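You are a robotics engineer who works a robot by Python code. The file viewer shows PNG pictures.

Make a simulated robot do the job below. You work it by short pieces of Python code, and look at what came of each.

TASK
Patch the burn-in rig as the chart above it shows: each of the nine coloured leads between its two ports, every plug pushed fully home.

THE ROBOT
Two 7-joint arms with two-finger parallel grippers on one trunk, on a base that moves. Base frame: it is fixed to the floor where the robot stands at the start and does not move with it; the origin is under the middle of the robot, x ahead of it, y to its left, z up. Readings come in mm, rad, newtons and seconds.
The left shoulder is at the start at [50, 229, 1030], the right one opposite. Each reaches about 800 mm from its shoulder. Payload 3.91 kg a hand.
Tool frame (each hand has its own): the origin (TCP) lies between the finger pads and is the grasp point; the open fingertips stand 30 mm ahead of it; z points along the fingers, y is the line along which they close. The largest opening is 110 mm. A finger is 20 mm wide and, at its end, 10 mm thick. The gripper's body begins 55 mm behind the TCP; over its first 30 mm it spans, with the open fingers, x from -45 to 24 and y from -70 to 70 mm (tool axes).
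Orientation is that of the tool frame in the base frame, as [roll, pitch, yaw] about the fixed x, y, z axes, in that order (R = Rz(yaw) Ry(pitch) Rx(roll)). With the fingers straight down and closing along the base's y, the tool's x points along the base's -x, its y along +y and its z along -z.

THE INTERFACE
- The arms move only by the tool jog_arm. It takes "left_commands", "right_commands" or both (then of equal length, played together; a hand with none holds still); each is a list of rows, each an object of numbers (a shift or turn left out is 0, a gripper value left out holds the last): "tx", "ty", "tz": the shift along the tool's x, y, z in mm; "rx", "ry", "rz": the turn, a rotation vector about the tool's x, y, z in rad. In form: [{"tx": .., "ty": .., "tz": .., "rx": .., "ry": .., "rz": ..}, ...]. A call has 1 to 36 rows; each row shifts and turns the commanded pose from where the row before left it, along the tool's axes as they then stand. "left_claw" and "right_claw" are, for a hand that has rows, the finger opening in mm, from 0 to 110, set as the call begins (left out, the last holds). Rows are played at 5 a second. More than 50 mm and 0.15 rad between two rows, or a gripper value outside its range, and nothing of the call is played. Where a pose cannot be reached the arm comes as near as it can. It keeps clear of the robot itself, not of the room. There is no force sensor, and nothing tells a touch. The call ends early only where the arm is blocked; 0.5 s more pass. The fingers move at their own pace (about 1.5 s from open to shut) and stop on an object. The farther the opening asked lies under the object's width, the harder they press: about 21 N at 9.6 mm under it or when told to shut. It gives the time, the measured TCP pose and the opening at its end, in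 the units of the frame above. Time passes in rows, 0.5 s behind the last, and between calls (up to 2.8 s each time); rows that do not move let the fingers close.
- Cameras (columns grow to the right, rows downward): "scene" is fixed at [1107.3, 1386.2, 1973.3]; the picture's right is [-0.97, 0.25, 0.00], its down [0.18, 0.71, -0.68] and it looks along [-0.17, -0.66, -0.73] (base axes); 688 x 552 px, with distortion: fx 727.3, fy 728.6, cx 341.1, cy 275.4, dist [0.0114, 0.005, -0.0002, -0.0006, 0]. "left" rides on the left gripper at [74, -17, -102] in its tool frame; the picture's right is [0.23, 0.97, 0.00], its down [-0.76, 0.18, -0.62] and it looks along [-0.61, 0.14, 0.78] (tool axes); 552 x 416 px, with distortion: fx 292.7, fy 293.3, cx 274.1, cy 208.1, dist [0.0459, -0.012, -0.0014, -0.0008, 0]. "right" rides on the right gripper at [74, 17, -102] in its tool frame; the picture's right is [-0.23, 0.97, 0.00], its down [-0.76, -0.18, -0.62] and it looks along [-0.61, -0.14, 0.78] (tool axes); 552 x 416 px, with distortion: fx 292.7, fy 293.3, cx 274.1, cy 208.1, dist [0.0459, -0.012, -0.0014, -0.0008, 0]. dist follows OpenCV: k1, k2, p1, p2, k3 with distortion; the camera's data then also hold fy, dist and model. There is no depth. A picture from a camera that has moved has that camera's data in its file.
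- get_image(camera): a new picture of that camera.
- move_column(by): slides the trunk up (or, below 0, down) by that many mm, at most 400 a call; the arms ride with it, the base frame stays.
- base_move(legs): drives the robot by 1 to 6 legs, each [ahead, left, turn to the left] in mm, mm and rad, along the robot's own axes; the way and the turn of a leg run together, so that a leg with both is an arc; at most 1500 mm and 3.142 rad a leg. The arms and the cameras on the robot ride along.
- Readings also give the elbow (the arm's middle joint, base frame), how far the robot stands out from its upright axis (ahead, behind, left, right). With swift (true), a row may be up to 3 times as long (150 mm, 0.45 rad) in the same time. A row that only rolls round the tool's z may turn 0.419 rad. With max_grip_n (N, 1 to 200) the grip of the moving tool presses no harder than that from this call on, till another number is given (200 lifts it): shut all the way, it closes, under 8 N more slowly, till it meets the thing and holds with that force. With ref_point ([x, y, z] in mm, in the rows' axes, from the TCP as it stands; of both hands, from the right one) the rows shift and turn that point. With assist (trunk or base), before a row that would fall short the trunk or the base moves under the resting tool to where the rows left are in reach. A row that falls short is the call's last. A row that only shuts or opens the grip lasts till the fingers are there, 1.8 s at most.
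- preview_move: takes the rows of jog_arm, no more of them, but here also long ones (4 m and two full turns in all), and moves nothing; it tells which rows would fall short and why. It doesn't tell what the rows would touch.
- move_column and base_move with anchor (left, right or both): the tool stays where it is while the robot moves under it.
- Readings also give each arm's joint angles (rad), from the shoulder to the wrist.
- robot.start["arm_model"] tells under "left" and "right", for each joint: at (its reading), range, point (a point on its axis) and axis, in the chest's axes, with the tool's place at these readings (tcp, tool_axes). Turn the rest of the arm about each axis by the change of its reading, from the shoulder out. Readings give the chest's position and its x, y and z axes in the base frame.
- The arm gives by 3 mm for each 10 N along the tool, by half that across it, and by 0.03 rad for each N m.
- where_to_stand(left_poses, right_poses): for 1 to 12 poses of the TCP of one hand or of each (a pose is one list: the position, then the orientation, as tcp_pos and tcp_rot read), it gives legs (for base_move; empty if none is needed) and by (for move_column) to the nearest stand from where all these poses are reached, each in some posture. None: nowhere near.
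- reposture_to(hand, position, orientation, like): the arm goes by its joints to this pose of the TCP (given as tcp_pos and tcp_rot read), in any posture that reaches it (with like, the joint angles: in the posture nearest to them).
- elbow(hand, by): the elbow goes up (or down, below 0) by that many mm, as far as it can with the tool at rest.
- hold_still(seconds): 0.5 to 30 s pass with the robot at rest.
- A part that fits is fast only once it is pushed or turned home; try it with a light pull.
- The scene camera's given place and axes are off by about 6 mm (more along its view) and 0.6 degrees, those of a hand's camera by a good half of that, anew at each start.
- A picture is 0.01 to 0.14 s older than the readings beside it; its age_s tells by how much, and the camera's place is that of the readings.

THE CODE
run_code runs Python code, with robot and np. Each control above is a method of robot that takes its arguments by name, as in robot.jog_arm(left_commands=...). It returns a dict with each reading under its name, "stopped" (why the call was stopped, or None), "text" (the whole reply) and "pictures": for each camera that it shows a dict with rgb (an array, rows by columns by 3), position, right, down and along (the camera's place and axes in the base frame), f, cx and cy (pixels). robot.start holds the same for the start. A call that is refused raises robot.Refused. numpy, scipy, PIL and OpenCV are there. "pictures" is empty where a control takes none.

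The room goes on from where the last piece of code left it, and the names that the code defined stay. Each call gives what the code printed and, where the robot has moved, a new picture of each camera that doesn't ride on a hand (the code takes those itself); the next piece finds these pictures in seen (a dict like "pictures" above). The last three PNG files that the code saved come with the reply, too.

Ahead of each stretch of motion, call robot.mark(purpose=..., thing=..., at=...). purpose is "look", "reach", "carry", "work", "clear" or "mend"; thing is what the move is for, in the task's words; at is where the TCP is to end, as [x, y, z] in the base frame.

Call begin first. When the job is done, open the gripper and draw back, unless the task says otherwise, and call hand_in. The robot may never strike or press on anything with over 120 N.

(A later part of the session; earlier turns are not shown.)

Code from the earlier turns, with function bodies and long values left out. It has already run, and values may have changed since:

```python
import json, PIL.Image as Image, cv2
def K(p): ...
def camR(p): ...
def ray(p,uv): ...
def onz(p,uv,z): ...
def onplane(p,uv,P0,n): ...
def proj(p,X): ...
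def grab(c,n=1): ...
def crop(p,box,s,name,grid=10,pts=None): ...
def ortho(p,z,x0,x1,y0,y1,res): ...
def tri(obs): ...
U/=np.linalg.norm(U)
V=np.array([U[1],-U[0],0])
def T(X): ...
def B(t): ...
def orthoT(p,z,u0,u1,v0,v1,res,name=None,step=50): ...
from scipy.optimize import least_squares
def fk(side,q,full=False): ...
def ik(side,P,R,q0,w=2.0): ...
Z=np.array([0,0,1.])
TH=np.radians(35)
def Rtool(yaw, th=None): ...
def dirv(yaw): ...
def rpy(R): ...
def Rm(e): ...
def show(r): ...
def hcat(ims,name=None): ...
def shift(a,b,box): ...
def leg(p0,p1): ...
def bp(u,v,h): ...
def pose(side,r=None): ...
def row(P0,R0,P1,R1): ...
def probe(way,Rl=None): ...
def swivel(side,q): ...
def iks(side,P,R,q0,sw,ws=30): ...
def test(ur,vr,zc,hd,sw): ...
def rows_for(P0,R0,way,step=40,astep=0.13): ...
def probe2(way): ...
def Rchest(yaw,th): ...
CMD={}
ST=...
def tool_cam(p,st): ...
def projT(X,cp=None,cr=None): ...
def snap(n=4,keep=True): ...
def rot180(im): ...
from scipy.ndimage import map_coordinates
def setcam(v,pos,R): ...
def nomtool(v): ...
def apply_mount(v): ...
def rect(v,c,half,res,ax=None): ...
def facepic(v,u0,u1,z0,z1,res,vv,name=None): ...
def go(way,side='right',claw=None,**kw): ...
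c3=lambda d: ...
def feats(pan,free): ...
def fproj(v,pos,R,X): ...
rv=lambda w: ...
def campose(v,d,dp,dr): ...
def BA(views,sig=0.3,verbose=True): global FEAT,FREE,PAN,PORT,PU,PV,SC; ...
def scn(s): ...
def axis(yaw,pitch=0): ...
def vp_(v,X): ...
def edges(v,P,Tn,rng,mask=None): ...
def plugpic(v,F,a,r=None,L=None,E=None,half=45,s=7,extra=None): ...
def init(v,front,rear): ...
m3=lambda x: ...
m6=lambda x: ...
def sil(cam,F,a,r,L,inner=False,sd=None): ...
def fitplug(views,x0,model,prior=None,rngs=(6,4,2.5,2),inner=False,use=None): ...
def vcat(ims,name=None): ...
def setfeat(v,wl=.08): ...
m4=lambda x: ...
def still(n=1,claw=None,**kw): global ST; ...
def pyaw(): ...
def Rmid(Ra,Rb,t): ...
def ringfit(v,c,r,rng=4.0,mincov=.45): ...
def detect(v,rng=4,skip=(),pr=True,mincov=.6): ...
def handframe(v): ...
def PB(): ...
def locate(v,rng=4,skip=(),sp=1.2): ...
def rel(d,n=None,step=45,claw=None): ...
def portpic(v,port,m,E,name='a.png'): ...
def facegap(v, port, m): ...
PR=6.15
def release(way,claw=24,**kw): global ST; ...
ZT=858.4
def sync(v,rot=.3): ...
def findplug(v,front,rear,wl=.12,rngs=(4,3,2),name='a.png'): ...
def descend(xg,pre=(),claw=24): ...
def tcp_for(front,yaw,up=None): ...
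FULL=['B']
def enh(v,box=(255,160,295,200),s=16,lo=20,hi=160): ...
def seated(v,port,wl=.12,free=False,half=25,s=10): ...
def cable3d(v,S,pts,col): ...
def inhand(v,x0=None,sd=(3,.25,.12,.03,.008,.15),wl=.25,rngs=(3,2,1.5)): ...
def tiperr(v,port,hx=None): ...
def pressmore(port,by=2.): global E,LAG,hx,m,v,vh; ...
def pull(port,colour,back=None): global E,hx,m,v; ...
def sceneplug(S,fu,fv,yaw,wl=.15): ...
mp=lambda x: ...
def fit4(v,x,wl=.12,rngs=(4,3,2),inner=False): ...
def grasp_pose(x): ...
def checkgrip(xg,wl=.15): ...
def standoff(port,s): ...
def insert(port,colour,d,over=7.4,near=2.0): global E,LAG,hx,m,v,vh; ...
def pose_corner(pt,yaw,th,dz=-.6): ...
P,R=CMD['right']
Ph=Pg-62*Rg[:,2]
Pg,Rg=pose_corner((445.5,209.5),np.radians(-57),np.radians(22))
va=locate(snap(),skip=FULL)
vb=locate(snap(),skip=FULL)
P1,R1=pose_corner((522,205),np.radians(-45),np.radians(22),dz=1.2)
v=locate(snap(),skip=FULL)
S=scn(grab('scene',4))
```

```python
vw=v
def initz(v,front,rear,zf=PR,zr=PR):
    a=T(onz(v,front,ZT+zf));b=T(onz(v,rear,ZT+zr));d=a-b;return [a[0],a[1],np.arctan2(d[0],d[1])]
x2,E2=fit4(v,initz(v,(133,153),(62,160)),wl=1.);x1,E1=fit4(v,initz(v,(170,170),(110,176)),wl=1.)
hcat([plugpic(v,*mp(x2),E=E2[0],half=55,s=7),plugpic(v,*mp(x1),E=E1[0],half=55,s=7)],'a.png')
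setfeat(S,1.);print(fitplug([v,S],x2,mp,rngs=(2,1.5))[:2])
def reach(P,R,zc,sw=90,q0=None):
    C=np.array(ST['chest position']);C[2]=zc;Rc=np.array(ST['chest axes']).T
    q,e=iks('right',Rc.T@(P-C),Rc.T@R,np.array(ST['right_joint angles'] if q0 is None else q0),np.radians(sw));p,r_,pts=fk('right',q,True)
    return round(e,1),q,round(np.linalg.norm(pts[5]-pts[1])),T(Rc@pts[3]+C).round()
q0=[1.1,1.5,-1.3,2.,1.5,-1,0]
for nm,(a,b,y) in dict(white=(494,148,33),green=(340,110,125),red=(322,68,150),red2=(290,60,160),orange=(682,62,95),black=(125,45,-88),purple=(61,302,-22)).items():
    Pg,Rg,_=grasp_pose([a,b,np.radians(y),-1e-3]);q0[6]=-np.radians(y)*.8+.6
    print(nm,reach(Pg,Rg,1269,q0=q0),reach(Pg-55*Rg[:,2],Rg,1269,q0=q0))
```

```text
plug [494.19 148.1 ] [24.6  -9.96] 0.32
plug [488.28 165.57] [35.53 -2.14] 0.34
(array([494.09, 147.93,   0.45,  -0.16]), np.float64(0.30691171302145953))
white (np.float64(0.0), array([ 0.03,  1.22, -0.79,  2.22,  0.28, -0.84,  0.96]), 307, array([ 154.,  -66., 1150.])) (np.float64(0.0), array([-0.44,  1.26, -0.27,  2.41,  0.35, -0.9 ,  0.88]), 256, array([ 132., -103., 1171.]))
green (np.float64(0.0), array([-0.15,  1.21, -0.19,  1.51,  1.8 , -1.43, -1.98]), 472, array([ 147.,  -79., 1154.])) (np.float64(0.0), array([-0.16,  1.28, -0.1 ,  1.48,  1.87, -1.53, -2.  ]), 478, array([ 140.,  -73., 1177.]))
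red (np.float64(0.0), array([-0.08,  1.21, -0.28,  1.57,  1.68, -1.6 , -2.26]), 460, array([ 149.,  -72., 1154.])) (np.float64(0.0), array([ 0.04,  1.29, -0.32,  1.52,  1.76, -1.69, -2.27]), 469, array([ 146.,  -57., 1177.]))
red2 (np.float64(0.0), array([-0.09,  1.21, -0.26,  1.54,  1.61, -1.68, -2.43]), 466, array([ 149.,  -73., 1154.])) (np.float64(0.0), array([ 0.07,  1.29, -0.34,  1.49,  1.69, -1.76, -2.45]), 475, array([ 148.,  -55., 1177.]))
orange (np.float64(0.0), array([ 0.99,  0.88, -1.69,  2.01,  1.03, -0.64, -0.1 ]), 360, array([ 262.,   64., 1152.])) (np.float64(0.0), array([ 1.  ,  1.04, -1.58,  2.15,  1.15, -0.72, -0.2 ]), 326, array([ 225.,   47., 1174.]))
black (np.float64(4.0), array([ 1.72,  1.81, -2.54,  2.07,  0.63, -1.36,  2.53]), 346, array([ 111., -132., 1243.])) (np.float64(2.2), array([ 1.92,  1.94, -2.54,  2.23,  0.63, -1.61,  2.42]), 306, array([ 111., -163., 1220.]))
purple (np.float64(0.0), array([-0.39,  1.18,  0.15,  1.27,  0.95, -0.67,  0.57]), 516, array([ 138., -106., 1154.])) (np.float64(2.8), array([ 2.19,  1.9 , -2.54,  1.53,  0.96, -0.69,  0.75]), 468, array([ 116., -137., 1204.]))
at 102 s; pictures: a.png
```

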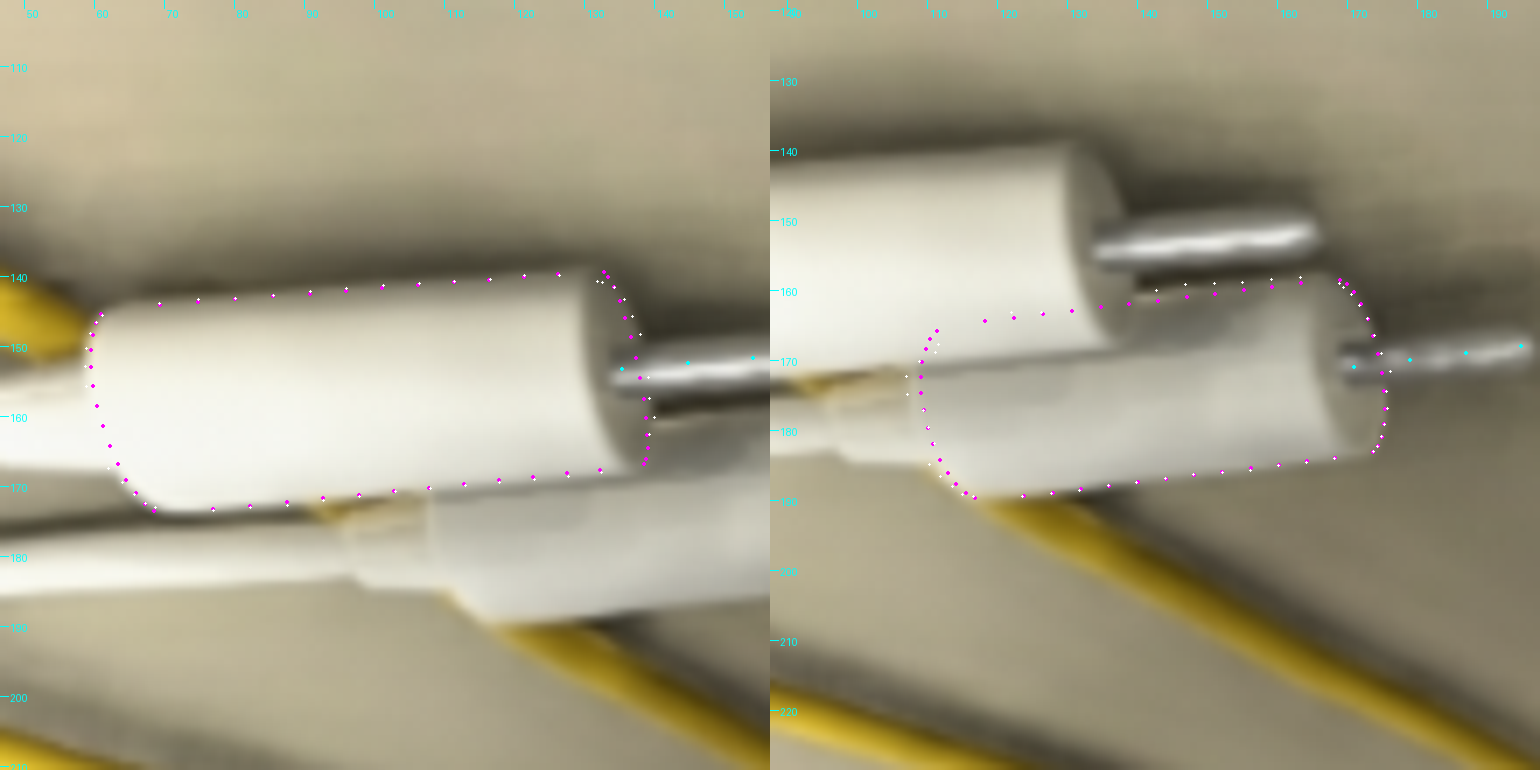

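```python
robot.mark(purpose="clear",thing="blue lead",at=list(CMD['right'][0]+90*Z))
still(1,claw=18)
z0=ST['chest position'][2];p0=pose('right')[0]
ST=robot.move_column(by=90);print(ST['stopped'],ST['chest position'],ST['trunk travel left (down, up)'],T(pose('right')[0]))
P,R=CMD['right'];CMD['right']=(P+90*Z,R)
if not ST['stopped']:
    yw=np.radians(27);tail=np.array([494.1,148.])-33*np.array([np.sin(yw),np.cos(yw)])
    Pg,Rg=pose_corner(tail,yw,TH,dz=7);Ph=Pg-42*Rg[:,2]
    robot.mark(purpose="reach",thing="white lead",at=list(Pg))
    go([(B([490,135,950]),Rmid(R,Rg,.7)),(Ph,Rg)])
    v=locate(snap(),skip=FULL);sync(v)
    x2b,E2=fit4(v,x2,wl=1.,inner=True);print(fitplug([v,vw],x2b,mp,rngs=(2,1.5))[:2])
    vcat([crop(v,(0,0,552,300),2.5,None,grid=20),plugpic(v,*mp(x2b),E=E2[0],half=45,s=7)],'a.png')
```

```text
t 102.3 w 18.0 None
None [704.3, 943.1, 1261.7] [-484.0, 19.0] [523.46 199.44 982.8 ]
t 106.5 tcp [463.61  84.49 933.  ] err [ 0.21 -3.27  2.04] rot err [0.17 0.04 0.2 ] w 18.0 q [0.993, 1.435, -1.852, 2.457, 0.129, -0.937, 1.433]
marks ['POWER', 'C', 'D', 'E', 'supBL'] rms 0.08 d [0.17 0.2  0.5 ] [-0.01 -0.07  0.06]
sync [ 0.22 -1.73  1.34] [0.01 0.24 0.17]
plug [495.51 150.77] [30.77 -2.69] 0.2
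(array([495.37, 150.25,   0.53,  -0.08]), np.float64(0.32977992156730396))
at 106 s; pictures: scene, a.png
```

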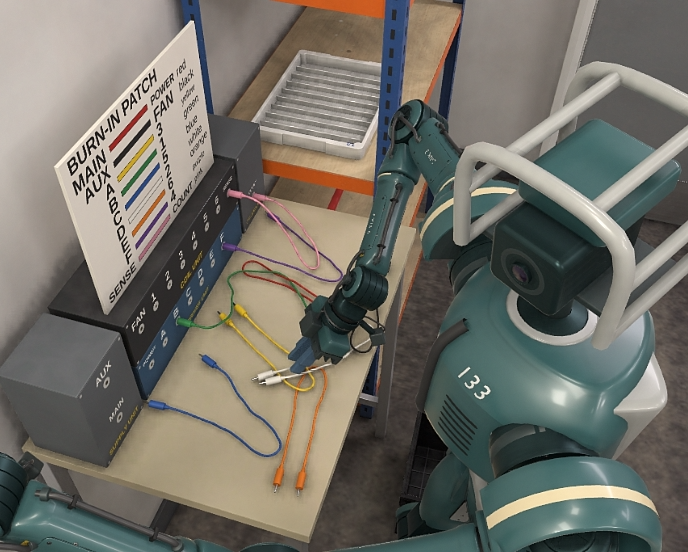

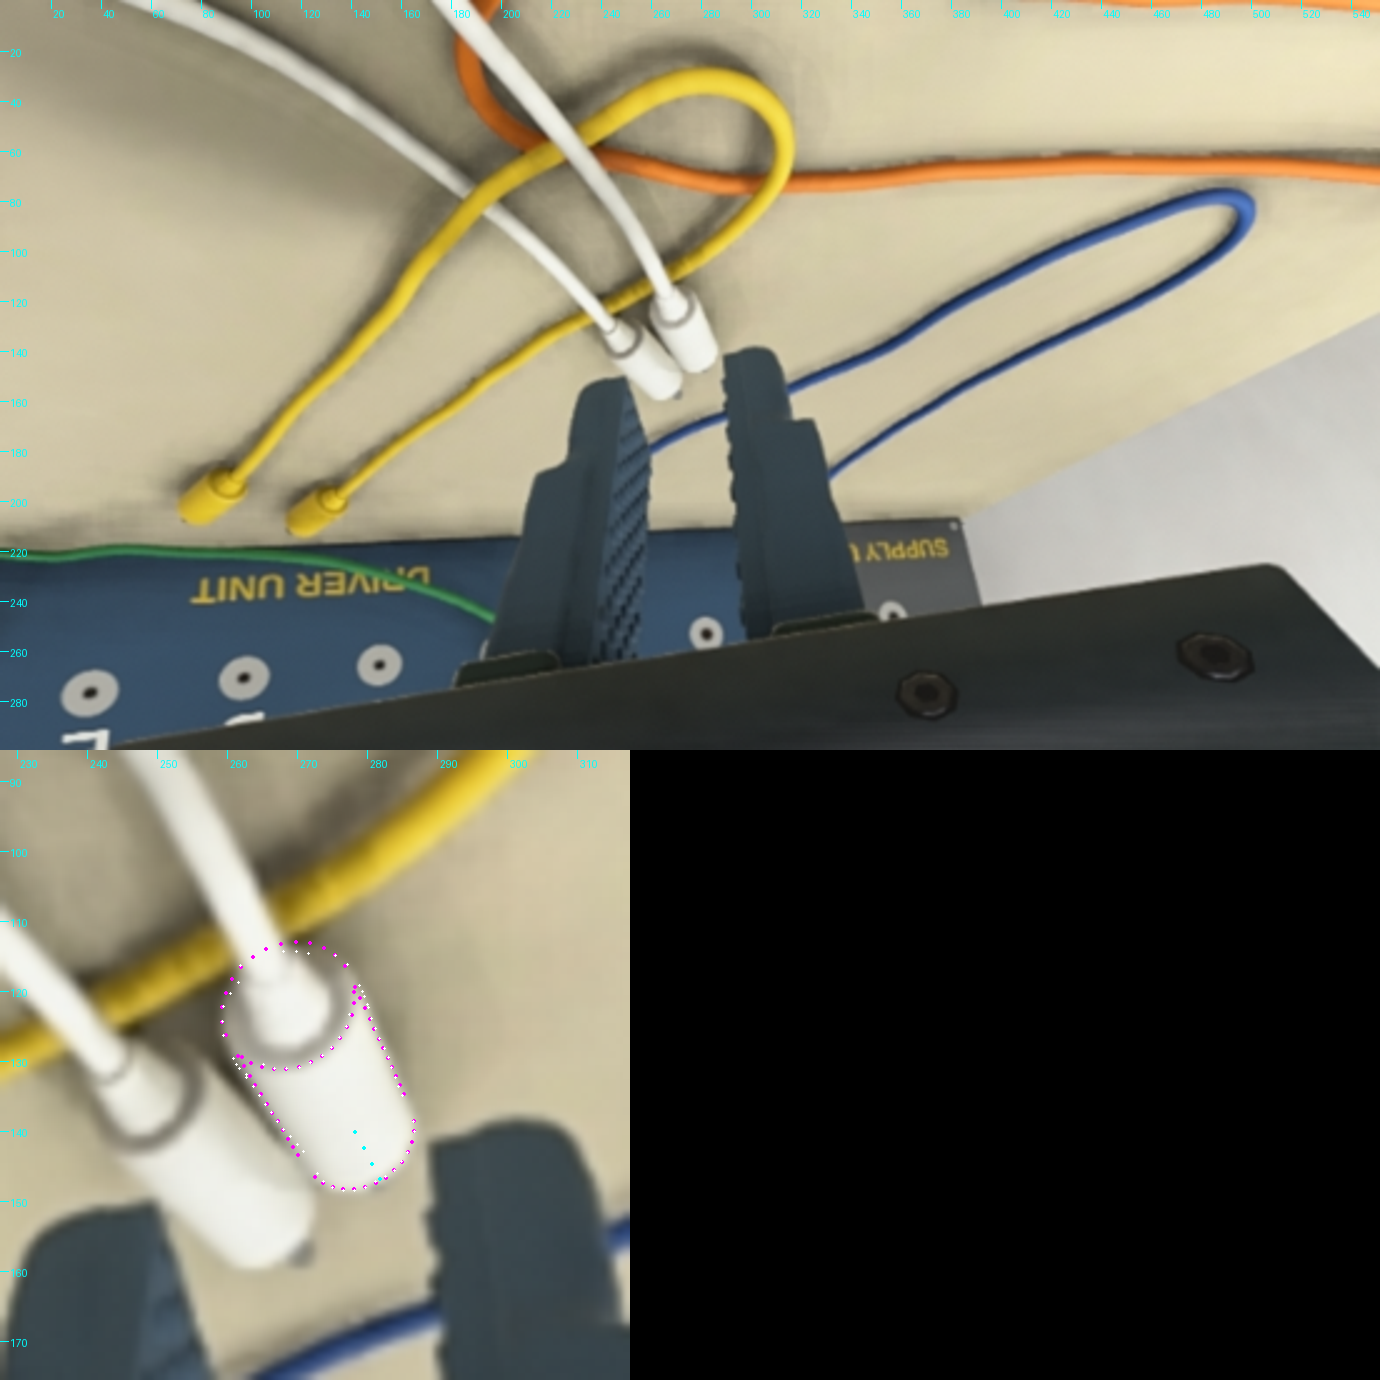

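```python
p=T(onz(v,(259,101),ZT+9.3));print('cable',p,'twin',T(onz(v,(225,110),ZT+5.5)),'yellow',T(onz(v,(285,100),ZT+3)))
yw=np.radians(31);tail=np.array([495.4,150.3])-41*np.array([np.sin(yw),np.cos(yw)]);print(tail,vp_(v,B([*tail,ZT+9.3])))
Pg,Rg=pose_corner(tail,yw,TH,dz=5.3);Pg=Pg+.8*np.cross(Z,dirv(yw))
go([(Pg-12*Rg[:,2],Rg,16),(Pg,Rg,7)],claw=12)
va=locate(snap(),skip=FULL);print(va['P'][2]-Pg[2])
crop(va,(180,70,380,230),5,'a.png',grid=0)
```

```text
cable [469.92 105.79 867.7 ] twin [453.27 120.81 863.9 ] yellow [488.08 111.16 861.4 ]
[474.28 115.16] [[262.49 111.88]]
t 107.7 tcp [467.73 104.7  894.6 ] err [-1.82 -1.03 -0.26] rot err [ 0.26 -0.01 -0.24] w 11.9 q [0.953, 1.349, -1.855, 2.297, 0.091, -0.822, 1.419]
no marks
-1.741647856507143
at 108 s; pictures: scene, a.png
```

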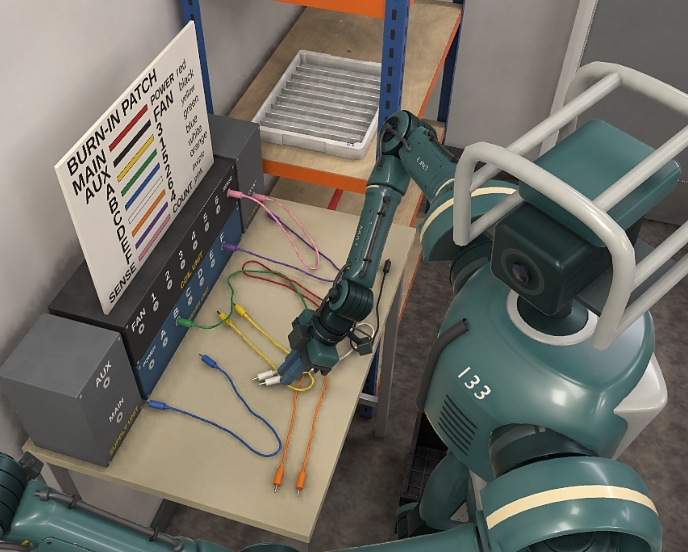

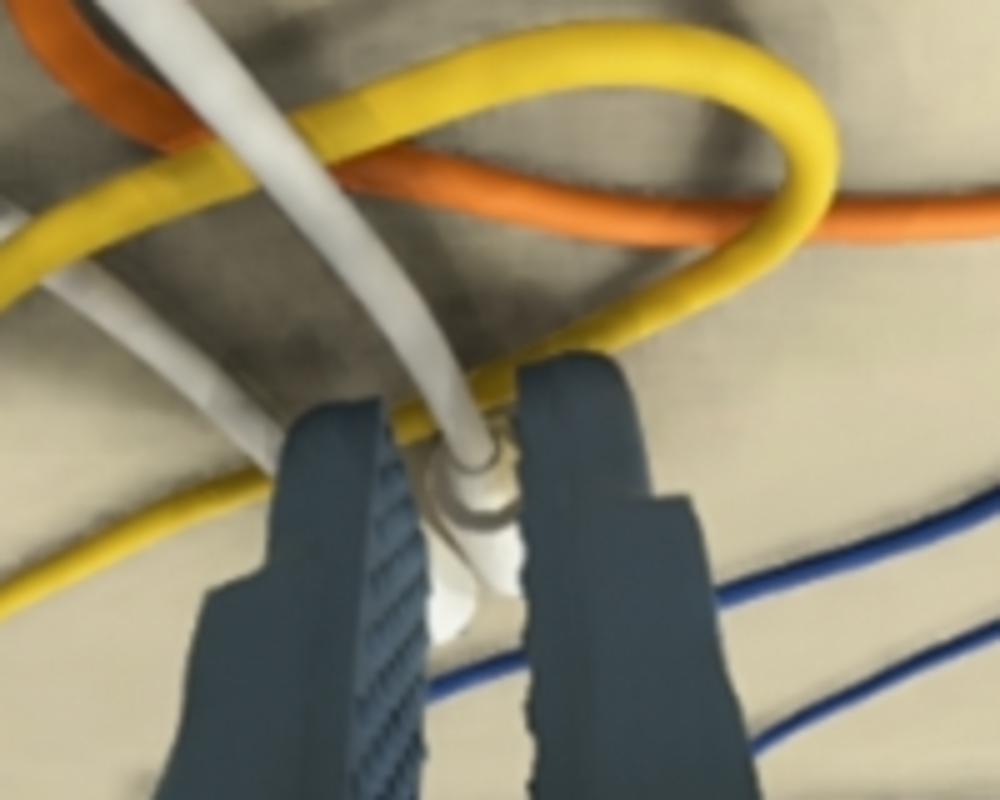

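```python
still(1,claw=0)
if ST['right_width']>1.5:
    P,R=CMD['right'];R1=Rtool(yw+np.radians(3));P1=P+24*U+8*V-2*Z
    robot.mark(purpose="work",thing="white plug, drawn clear of its twin",at=list(P1))
    go([(P+12*U+3*V+1.5*Z,Rmid(R,R1,.5)),(P1,R1)],step=15)
    robot.mark(purpose="reach",thing="white plug",at=list(P1+15*dirv(yw)))
    release([(P1+11*Z+6*dirv(yw),R1)],claw=24)
    v=locate(snap(),skip=FULL)
    crop(v,(130,40,430,260),4,'a.png',grid=20)
```

```text
t 108.3 w 2.8 None
t 109.2 tcp [492.09 112.58 893.9 ] err [-1.47 -1.15  1.04] rot err [-0.26 -0.08 -0.33] w 2.8 q [0.976, 1.274, -1.84, 2.267, 0.147, -0.843, 1.361]
t 110.6 tcp [496.8  115.32 904.4 ] err [ 0.16 -3.55  0.54] w 23.8 q [1.049, 1.274, -1.878, 2.285, 0.19, -0.85, 1.34]
marks ['drvBL'] rms 0.02 d [ 0.02 -0.2  -0.89] [0.01 0.05 0.01]
at 111 s; pictures: scene, a.png
```

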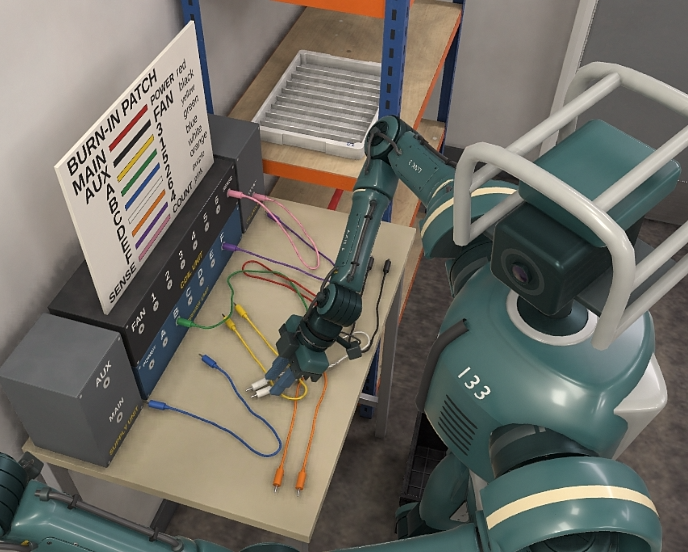

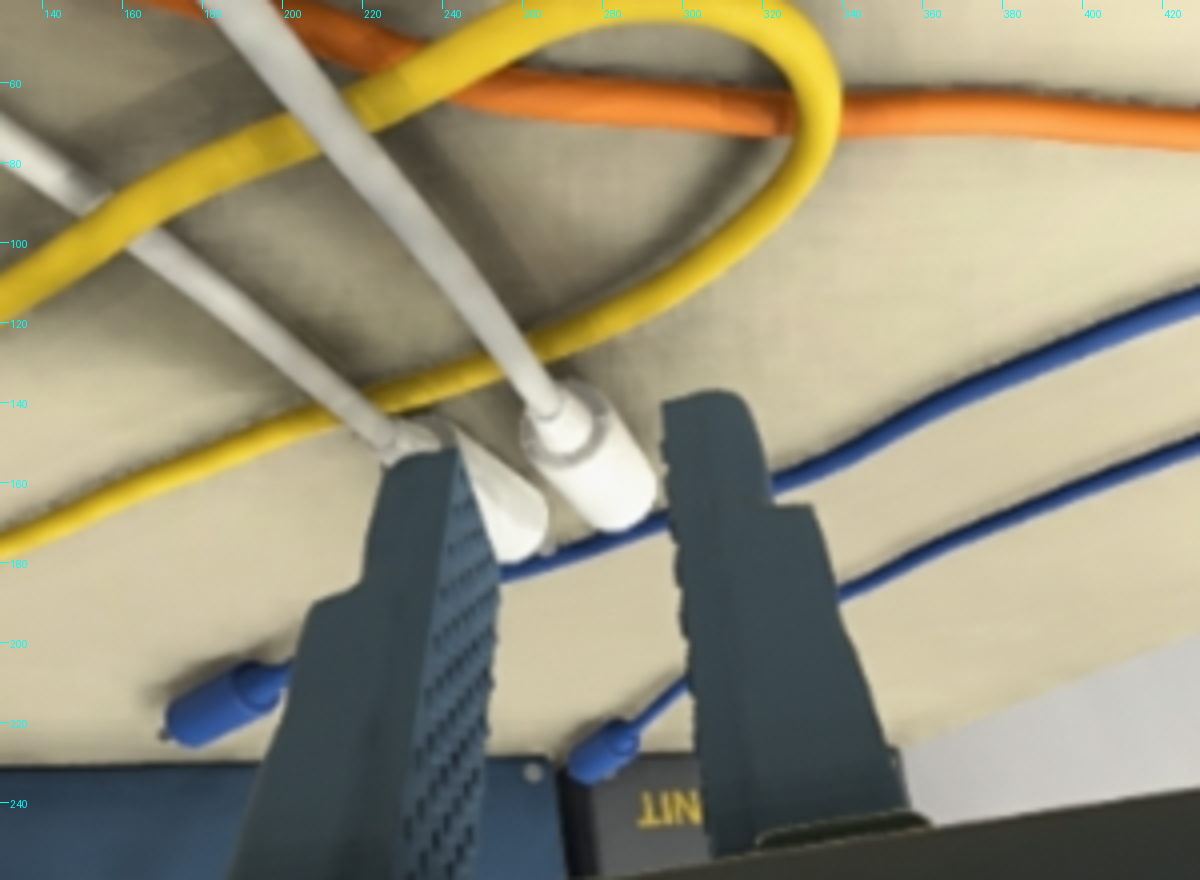

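```python
S=scn(grab('scene',6))
x2,E2=fit4(v,initz(v,(282,161),(270,145)),wl=1.,inner=True);x1,E1=fit4(v,initz(v,(256,170),(236,154)),wl=1.)
setfeat(S,1.);print(fitplug([v,S],x1,mp,rngs=(2,1.5))[:2],fitplug([v,S],x2,mp,rngs=(2,1.5))[:2])
F2,a2=mp(x2)[:2];F1,a1=mp(x1)[:2];sd_=np.cross(Z,dirv(x2[2]))
for s in (0,13,27,36): p=F1-s*a1-F2;print(s,round(p@dirv(x2[2]),1),round(p@sd_,1))
hcat([plugpic(v,*mp(x2),E=E2[0],half=40,s=7),plugpic(v,*mp(x1),E=E1[0],half=40,s=7),crop(S,(230,350,310,430),7,None)],'a.png')
orthoT(S,ZT+4,250,780,-40,380,0.4,'b.png')
```

```text
plug [526.11 155.31] [44.25  2.08] 0.38
plug [512.32 165.51] [50.59  5.52] 0.25
(array([512.7 , 166.28,   0.88,   0.08]), np.float64(0.3805637640575191)) (array([524.79, 152.87,   0.79,   0.09]), np.float64(0.2576973707762558))
0 -2.3 -17.0
13 -15.2 -18.4
27 -29.0 -20.0
36 -37.9 -21.0
at 111 s; pictures: a.png, b.png
```

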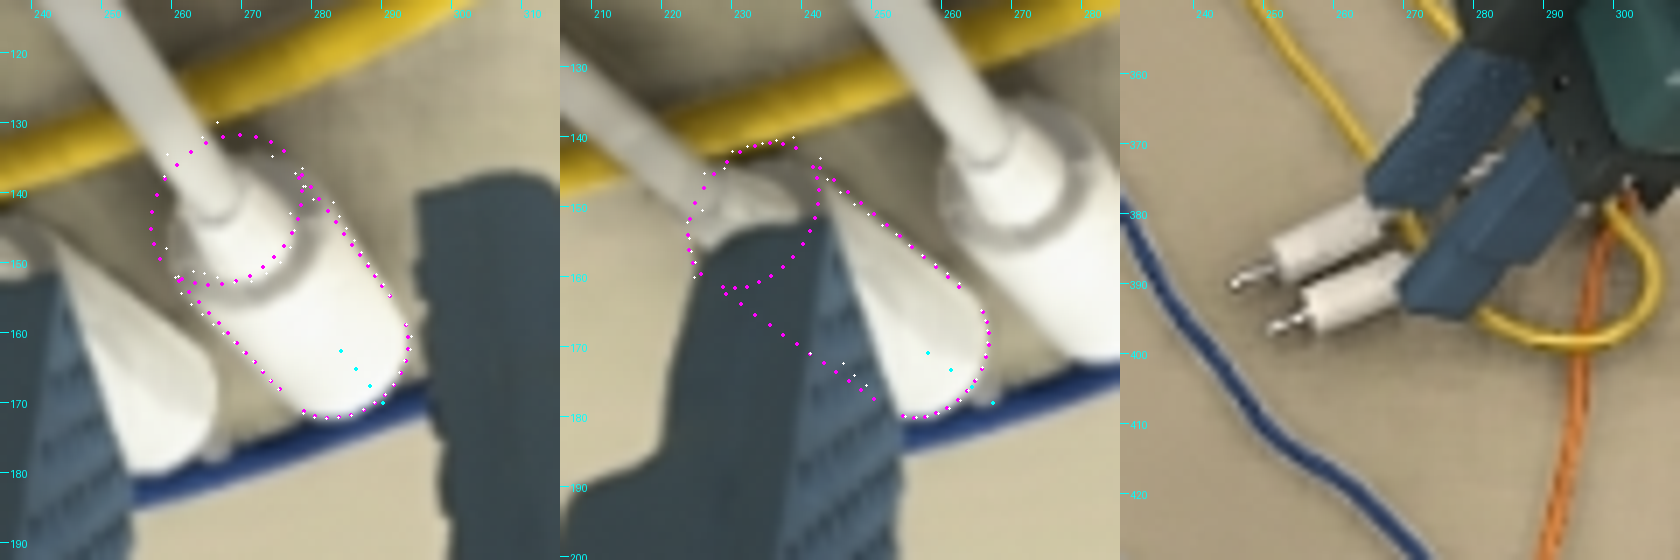

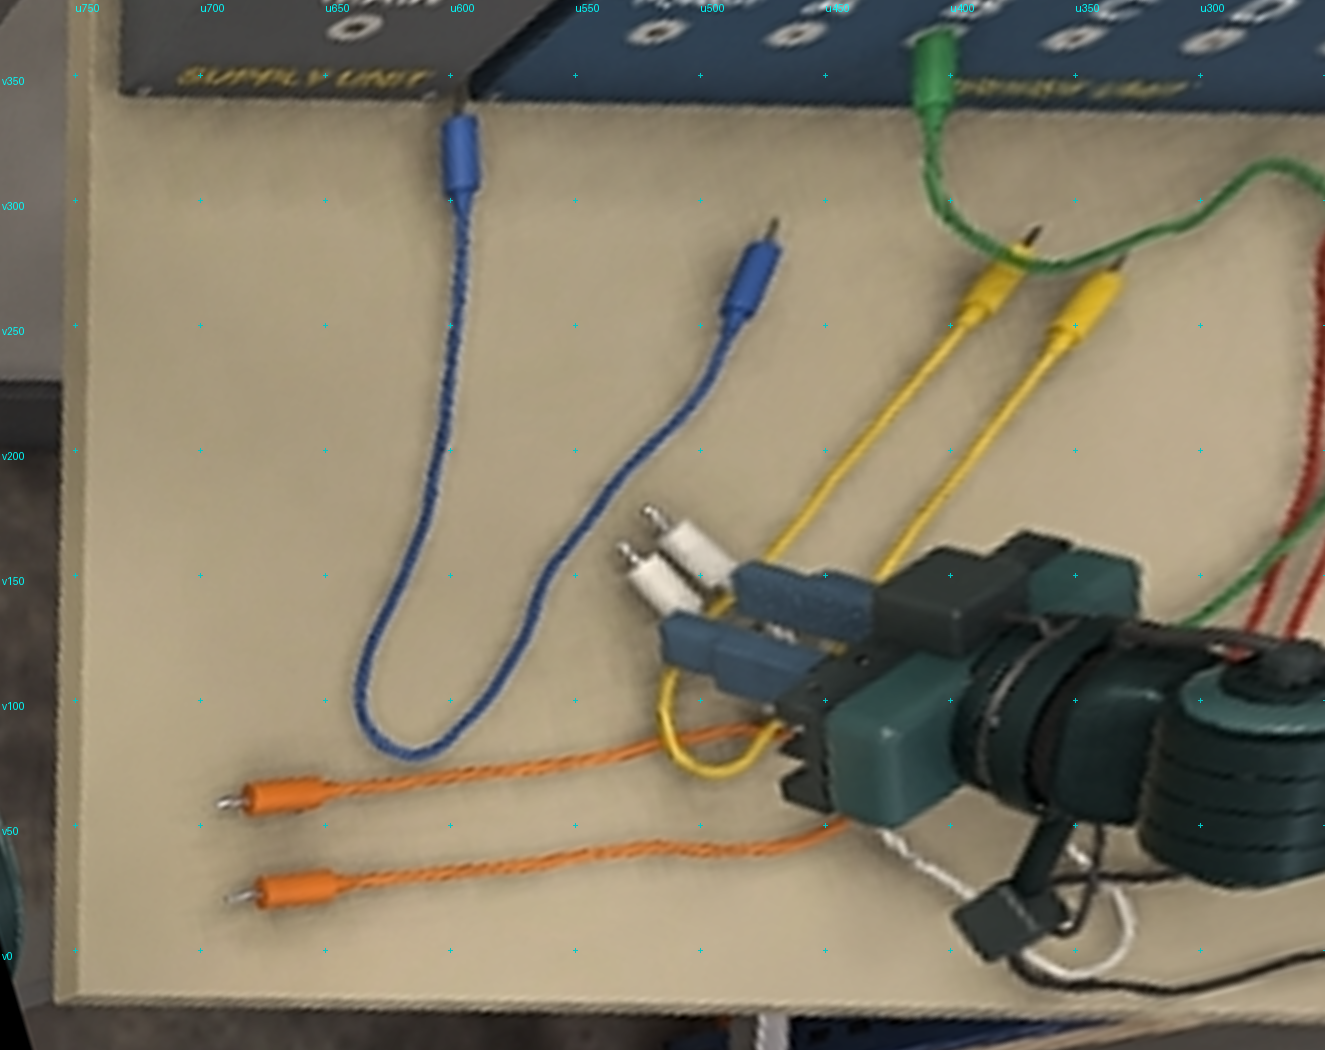

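```python
for uv in ((262,134),(250,116),(238,101),(226,85)): print(T(onz(v,uv,ZT+9)),cable3d(v,S,[uv],'white'))
print('twin',T(onz(v,[(215,139),(195,122),(175,108)],ZT+4)),'yellow',T(onz(v,[(280,119),(300,108),(320,95),(332,75)],ZT+5)))
```

```text
[499.15 124.37 867.4 ] [[506.68 140.52 856.7   72.91]]
[488.71 111.84 867.4 ] [[458.27  39.61 921.09 273.88]]
[480.81 103.49 867.4 ] [[456.65  39.06 919.54 243.07]]
[474.01  95.95 867.4 ] [[455.05  38.36 918.05 209.82]]
twin [[480.17 141.39 862.4 ]
 [468.19 128.75 862.4 ]
 [458.74 120.57 862.4 ]] yellow [[505.81 116.27 863.4 ]
 [511.44 106.43 863.4 ]
 [515.88  96.32 863.4 ]
 [514.22  84.74 863.4 ]]
at 111 s; pictures: none, as the robot has not moved
```

```python
robot.mark(purpose="mend",thing="white plug, drawn clear of its twin",at=list(B([500,80,895])))
sync(v,0);yw=np.radians(42);Pg,Rg=pose_corner((486,109),yw,TH,dz=3.5)
go([(Pg+9*Z,Rg,20),(Pg,Rg,9)],claw=16)
va=locate(snap(),skip=FULL)
still(1,claw=0)
vb=locate(snap(),skip=FULL)
hcat([crop(va,(160,60,400,240),3.5,None,grid=0),crop(vb,(160,60,400,240),3.5,None,grid=0)],'a.png')
```

```text
sync [ 0.38 -2.26 -0.22] [-0.18 -0.13  0.13]
t 112.3 tcp [477.53 102.71 893.4 ] err [-1.44  1.53  0.34] rot err [0.02 0.29 0.04] w 15.6 q [1.026, 1.361, -1.913, 2.271, 0.164, -0.674, 1.21]
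no marks
t 113.2 w 3.2 None
marks ['supBL'] rms 0.02 d [-0.12 -0.03 -0.78] [-0.02  0.06 -0.01]
at 113 s; pictures: scene, a.png
```

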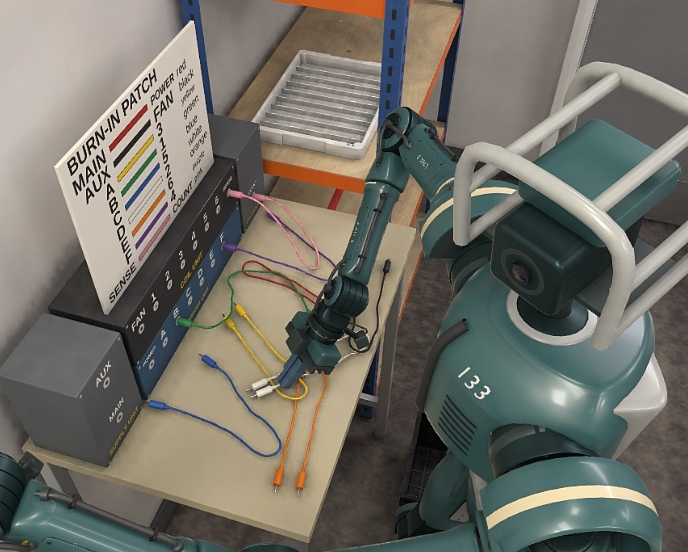

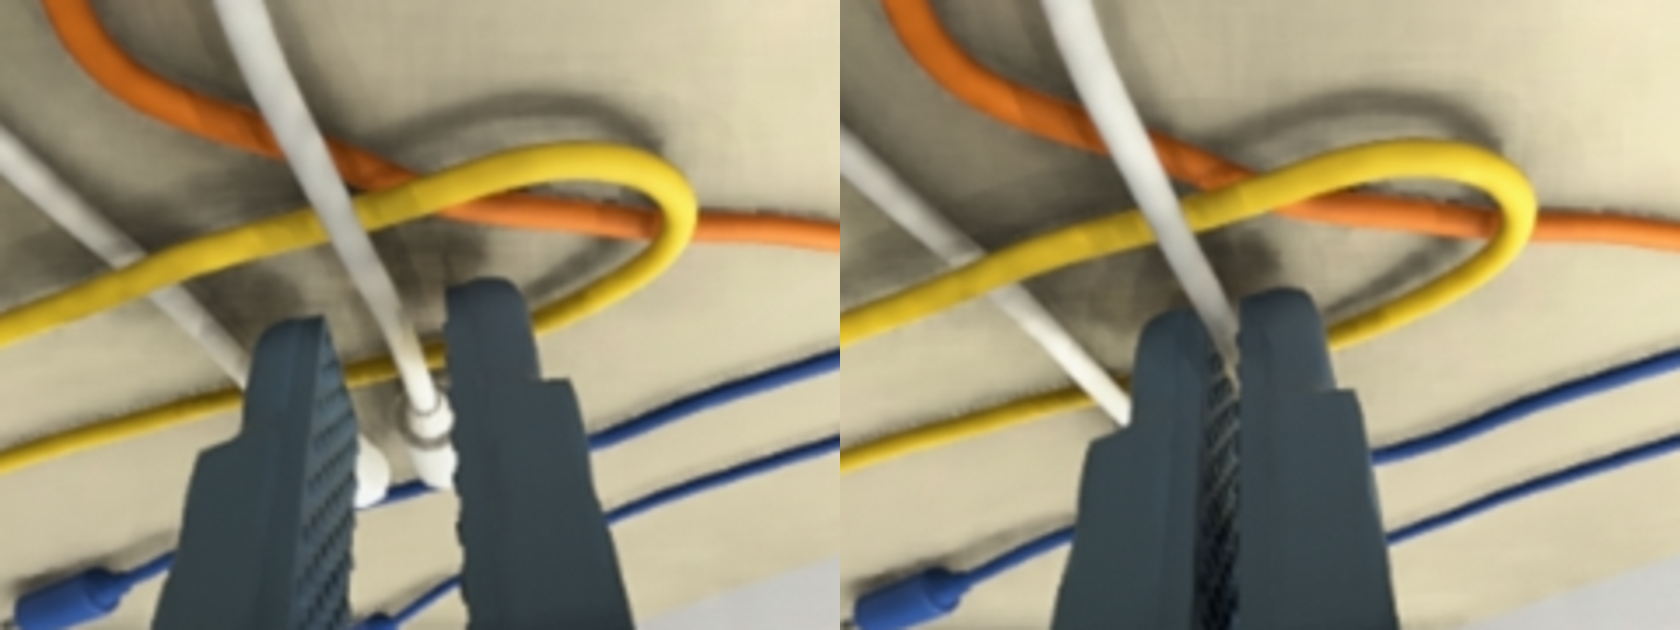

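```python
yw2=np.radians(60)
Pa,Ra=pose_corner((486,109),yw+.03,TH,dz=14);Pb,Rb=pose_corner((496,101),yw2,TH,dz=14);Pc_,Rc_=pose_corner((496,101),yw2,TH,dz=5)
go([(Pa,Ra,12),(Pb,Rb,10),(Pc_,Rc_,10)],astep=.11)
S=scn(grab('scene',4));orthoT(S,ZT+5,380,680,0,250,0.3,'b.png',step=20)
```

```text
t 114.6 tcp [486.26  98.21 894.7 ] err [-0.63  2.47  0.14] rot err [ 0.15  0.07 -0.13] w 3.2 q [1.126, 1.386, -1.974, 2.213, 0.464, -0.449, 0.7]
at 115 s; pictures: scene, b.png
```

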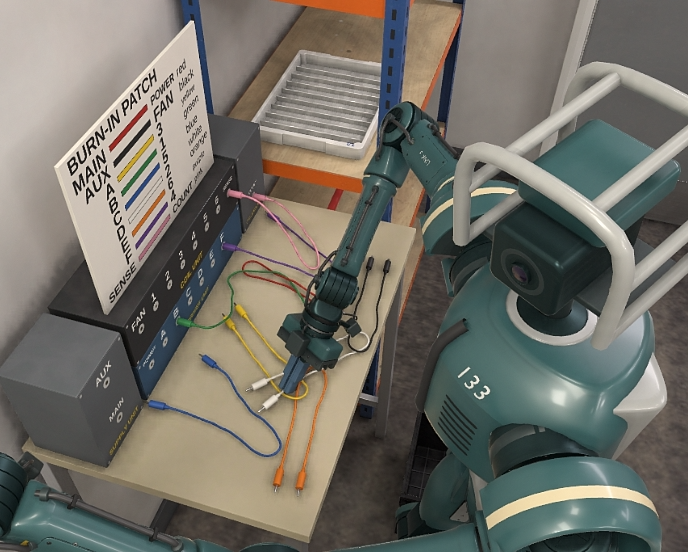

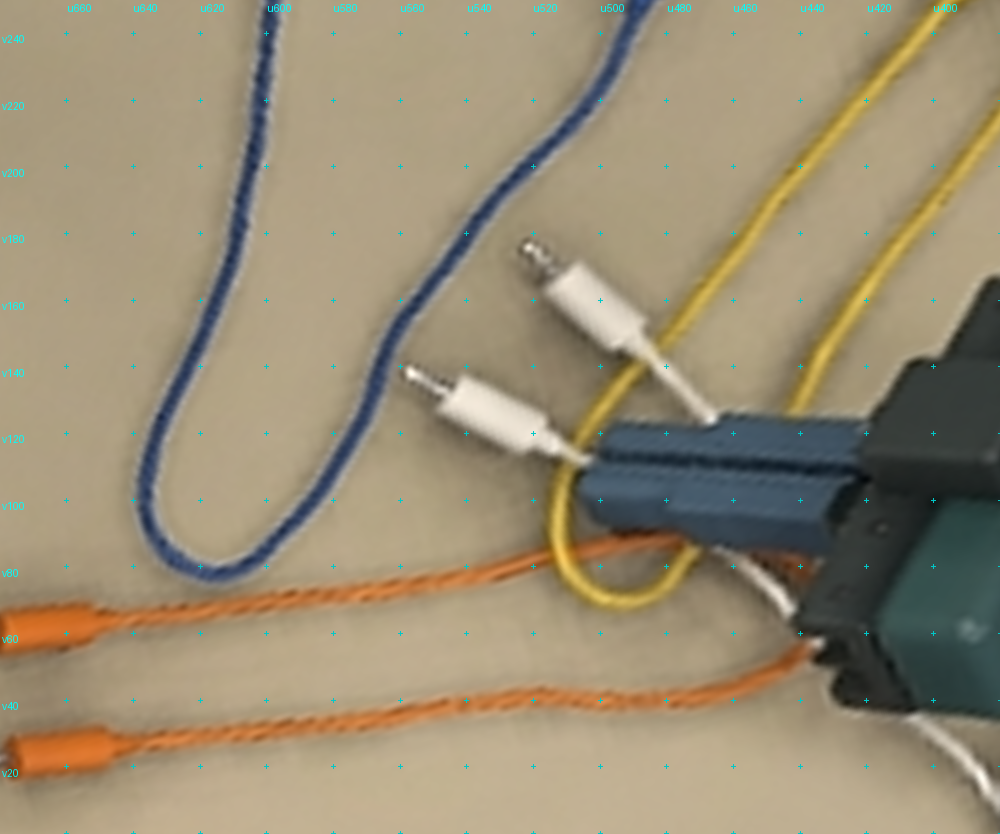

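```python
xg=np.array([545,131,np.radians(60),-.06]);Pg,Rg,hz=grasp_pose(xg)
robot.mark(purpose="reach",thing="white plug",at=list(Pg))
release([(Pc_+14*Z+3*dirv(yw2),Rc_),(Pg+22*Z-12*dirv(yw2),Rg)],claw=12)
v=locate(snap(),skip=FULL);sync(v,0)
S=scn(grab('scene',4))
crop(v,(180,60,380,220),5,'a.png',grid=10)
```

```text
t 115.9 tcp [508.27 112.43 912.1 ] err [-1.11  2.    0.75] w 12.0 q [1.223, 1.309, -1.955, 2.217, 0.679, -0.59, 0.602]
marks ['drvBL'] rms 0.01 d [ 0.3  -0.2  -0.11] [0.01 0.01 0.02]
sync [ 0.28  2.94 -0.99] [ 0.35 -0.01 -0.32]
at 116 s; pictures: scene, a.png
```

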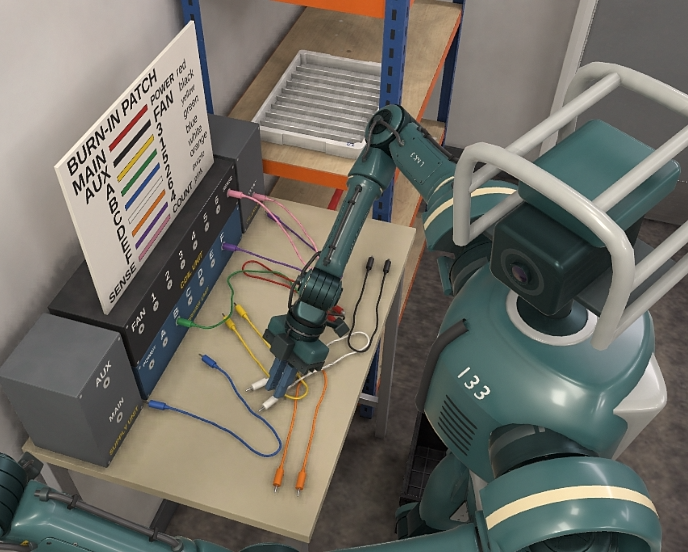

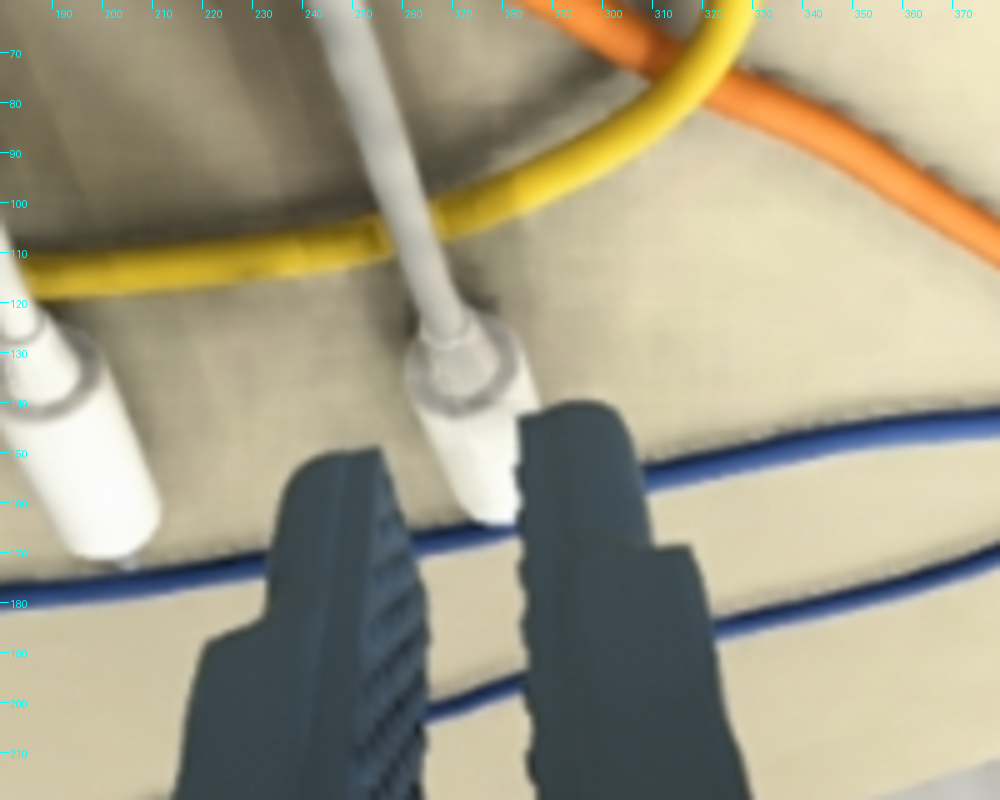

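```python
def fit4(v,x,wl=.12,rngs=(4,3,2),inner=False,use=None,sp=.03):
    setfeat(v,wl);x=np.r_[x[:3],x[3] if len(x)>3 else -1e-3]
    x,e,E=fitplug([v],x,mp,prior=lambda y:[y[3]/sp],rngs=rngs,inner=inner,use=use);print('plug',x[:2],np.degrees(x[2:]),round(e,2));return x,E
x,E=fit4(v,np.r_[initz(v,(279.5,154.5),(271.3,133),zr=PR+1.2),-.045],wl=1.,rngs=(2,1.5),use=lambda P,tag:~((vp_(v,P)[:,0]>280.5)&(vp_(v,P)[:,1]>138)))
im=plugpic(v,*mp(x),E=E[0],half=35,s=8)
xg=x;Pg,Rg,hz=grasp_pose(xg);print(T(Pg),hz)
if np.hypot(xg[0]-545,xg[1]-131)<7 and abs(xg[3])<.12:
    go([(Pg+17*Z-6*dirv(xg[2]),Rg,6),(Pg,Rg,9)],claw=24)
    v=locate(snap(),skip=FULL);H=handframe(v)
    x,E=fit4(v,xg,1.,rngs=(2.5,2,1.5));F,a=mp(x)[:2];print('in hand',(F-v['P'])@H,np.degrees((a@H)[1:]),v['P'][2],Pg[2])
    hcat([im,plugpic(v,*mp(x),E=E[0],half=45,s=8)],'a.png')
else: im.save('a.png')
```

```text
plug [548.52 134.57] [60.63 -1.79] 0.21
[522.53 119.95 889.13] -24.332554886793556
t 117.1 tcp [521.17 117.46 892.9 ] err [-1.35 -2.49  3.77] rot err [-0.25  0.09  0.21] w 24.0 q [1.196, 1.236, -1.979, 2.147, 0.565, -0.532, 0.691]
marks ['drvBL'] rms 0.02 d [-0.77  0.49  0.28] [-0.01 -0.02 -0.05]
plug [548.5  133.69] [60.81 -2.46] 0.35
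in hand [ 31.87   0.12 -25.55] [ 0.   -0.43] 891.2051434234282 889.1273925439557
at 117 s; pictures: scene, a.png
```

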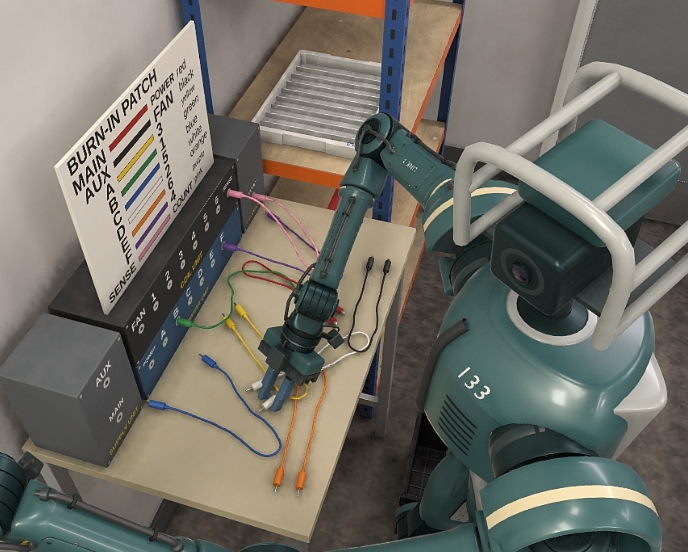

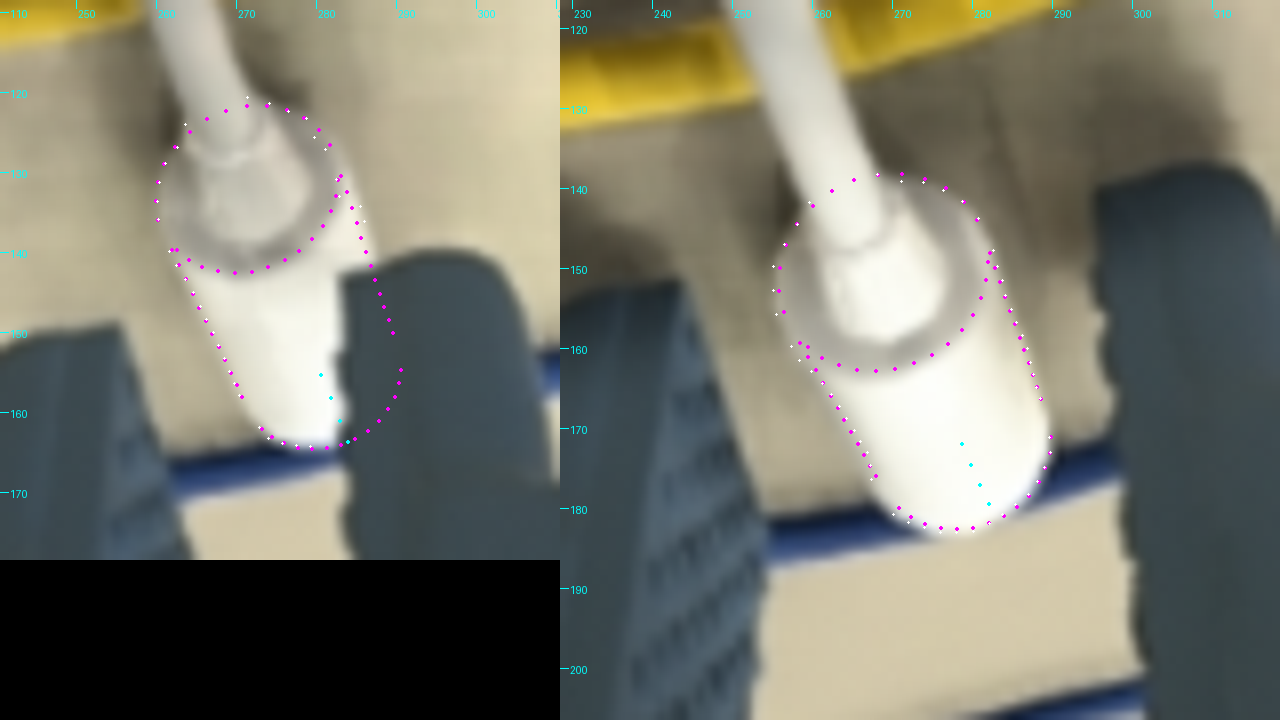

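```python
va=v
P,R=CMD['right'];go([(P-1.5*Z+.5*dirv(xg[2]),R)])
vb=locate(snap(),skip=FULL)
def flow(a,b,box):
    x0,y0,x1,y1=box;A=a['f32'].mean(2);Bb=b['f32'].mean(2);A=A-cv2.GaussianBlur(A,(0,0),4);Bb=Bb-cv2.GaussianBlur(Bb,(0,0),4)
    yy,xx=np.mgrid[y0:y1,x0:x1].astype(float)
    return least_squares(lambda p:(map_coordinates(Bb,[yy+p[1]-5,xx+p[0]-5],order=1)*p[2]-A[y0:y1,x0:x1]).ravel(),[5.1,5.6,1],diff_step=.02).x[:2]-5
print('shift px',flow(va,vb,(256,145,290,186)))
x,E=fit4(vb,x,1.,rngs=(2.5,2,1.5));F,a=mp(x)[:2];H=handframe(vb);print('in hand',(F-vb['P'])@H,np.degrees((a@H)[1:]),vb['P'][2])
still(1,claw=0)
```

```text
t 117.6 tcp [520.86 117.53 892.4 ] err [-2.1  -2.66  4.77] rot err [-0.21  0.12  0.24] w 24.0 q [1.194, 1.234, -1.979, 2.143, 0.567, -0.529, 0.689]
marks ['drvBL'] rms 0.02 d [-0.87  0.58  0.41] [-0.01 -0.02 -0.05]
shift px [0.53 0.96]
plug [548.59 133.89] [61.12 -1.68] 0.32
in hand [ 32.33   0.31 -25.13] [0.33 0.35] 890.8054237284005
t 118.4 w 11.7 None
at 118 s; pictures: scene
```

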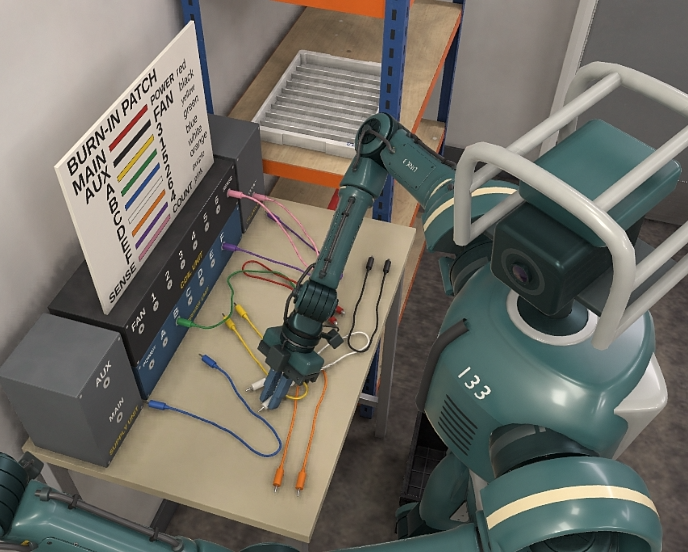

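```python
HX=(30.6,-.25,-24.3,0,0,.25);WL=1.
P,R=CMD['right'];CMD['right']=(P+2*Z,R);P=P+2*Z
Ri=Rtool(pyaw());Pi=standoff('D',10)
robot.mark(purpose="carry",thing="white lead, to port D",at=list(Pi))
go([(P+45*Z-8*U+8*V,R,25),(B([430,175,980]),Rmid(R,Ri,.55)),(B([355,222,968]),Rmid(R,Ri,.95)),(Pi-26*PV,Ri),(Pi,Ri,13)],step=35)
v=locate(snap(),rng=5,skip=FULL+['D']);d,hx,E,m=tiperr(v,'D');portpic(v,'D',m,E)
S=scn(grab('scene',4));orthoT(S,ZT+4,-30,780,-40,380,0.55,'b.png')
```

```text
t 122.0 tcp [339.03 282.07 943.3 ] err [-1.48 -1.04  0.12] rot err [ 0.13 -0.02  0.28] w 11.7 q [1.358, 1.401, -1.892, 1.857, 0.693, -0.771, 1.288]
marks ['C', 'E', 'drvTR'] rms 0.05 d [ 0.36  0.39 -1.39] [-0.05  0.01 -0.09]
in hand [ 30.73  -0.39 -24.29] [-2.94  0.41] 0.48 0.09 | tip-port [-0.6  -9.23 -3.08] axis deg [ 0.56 -2.84]
at 122 s; pictures: scene, a.png, b.png
```

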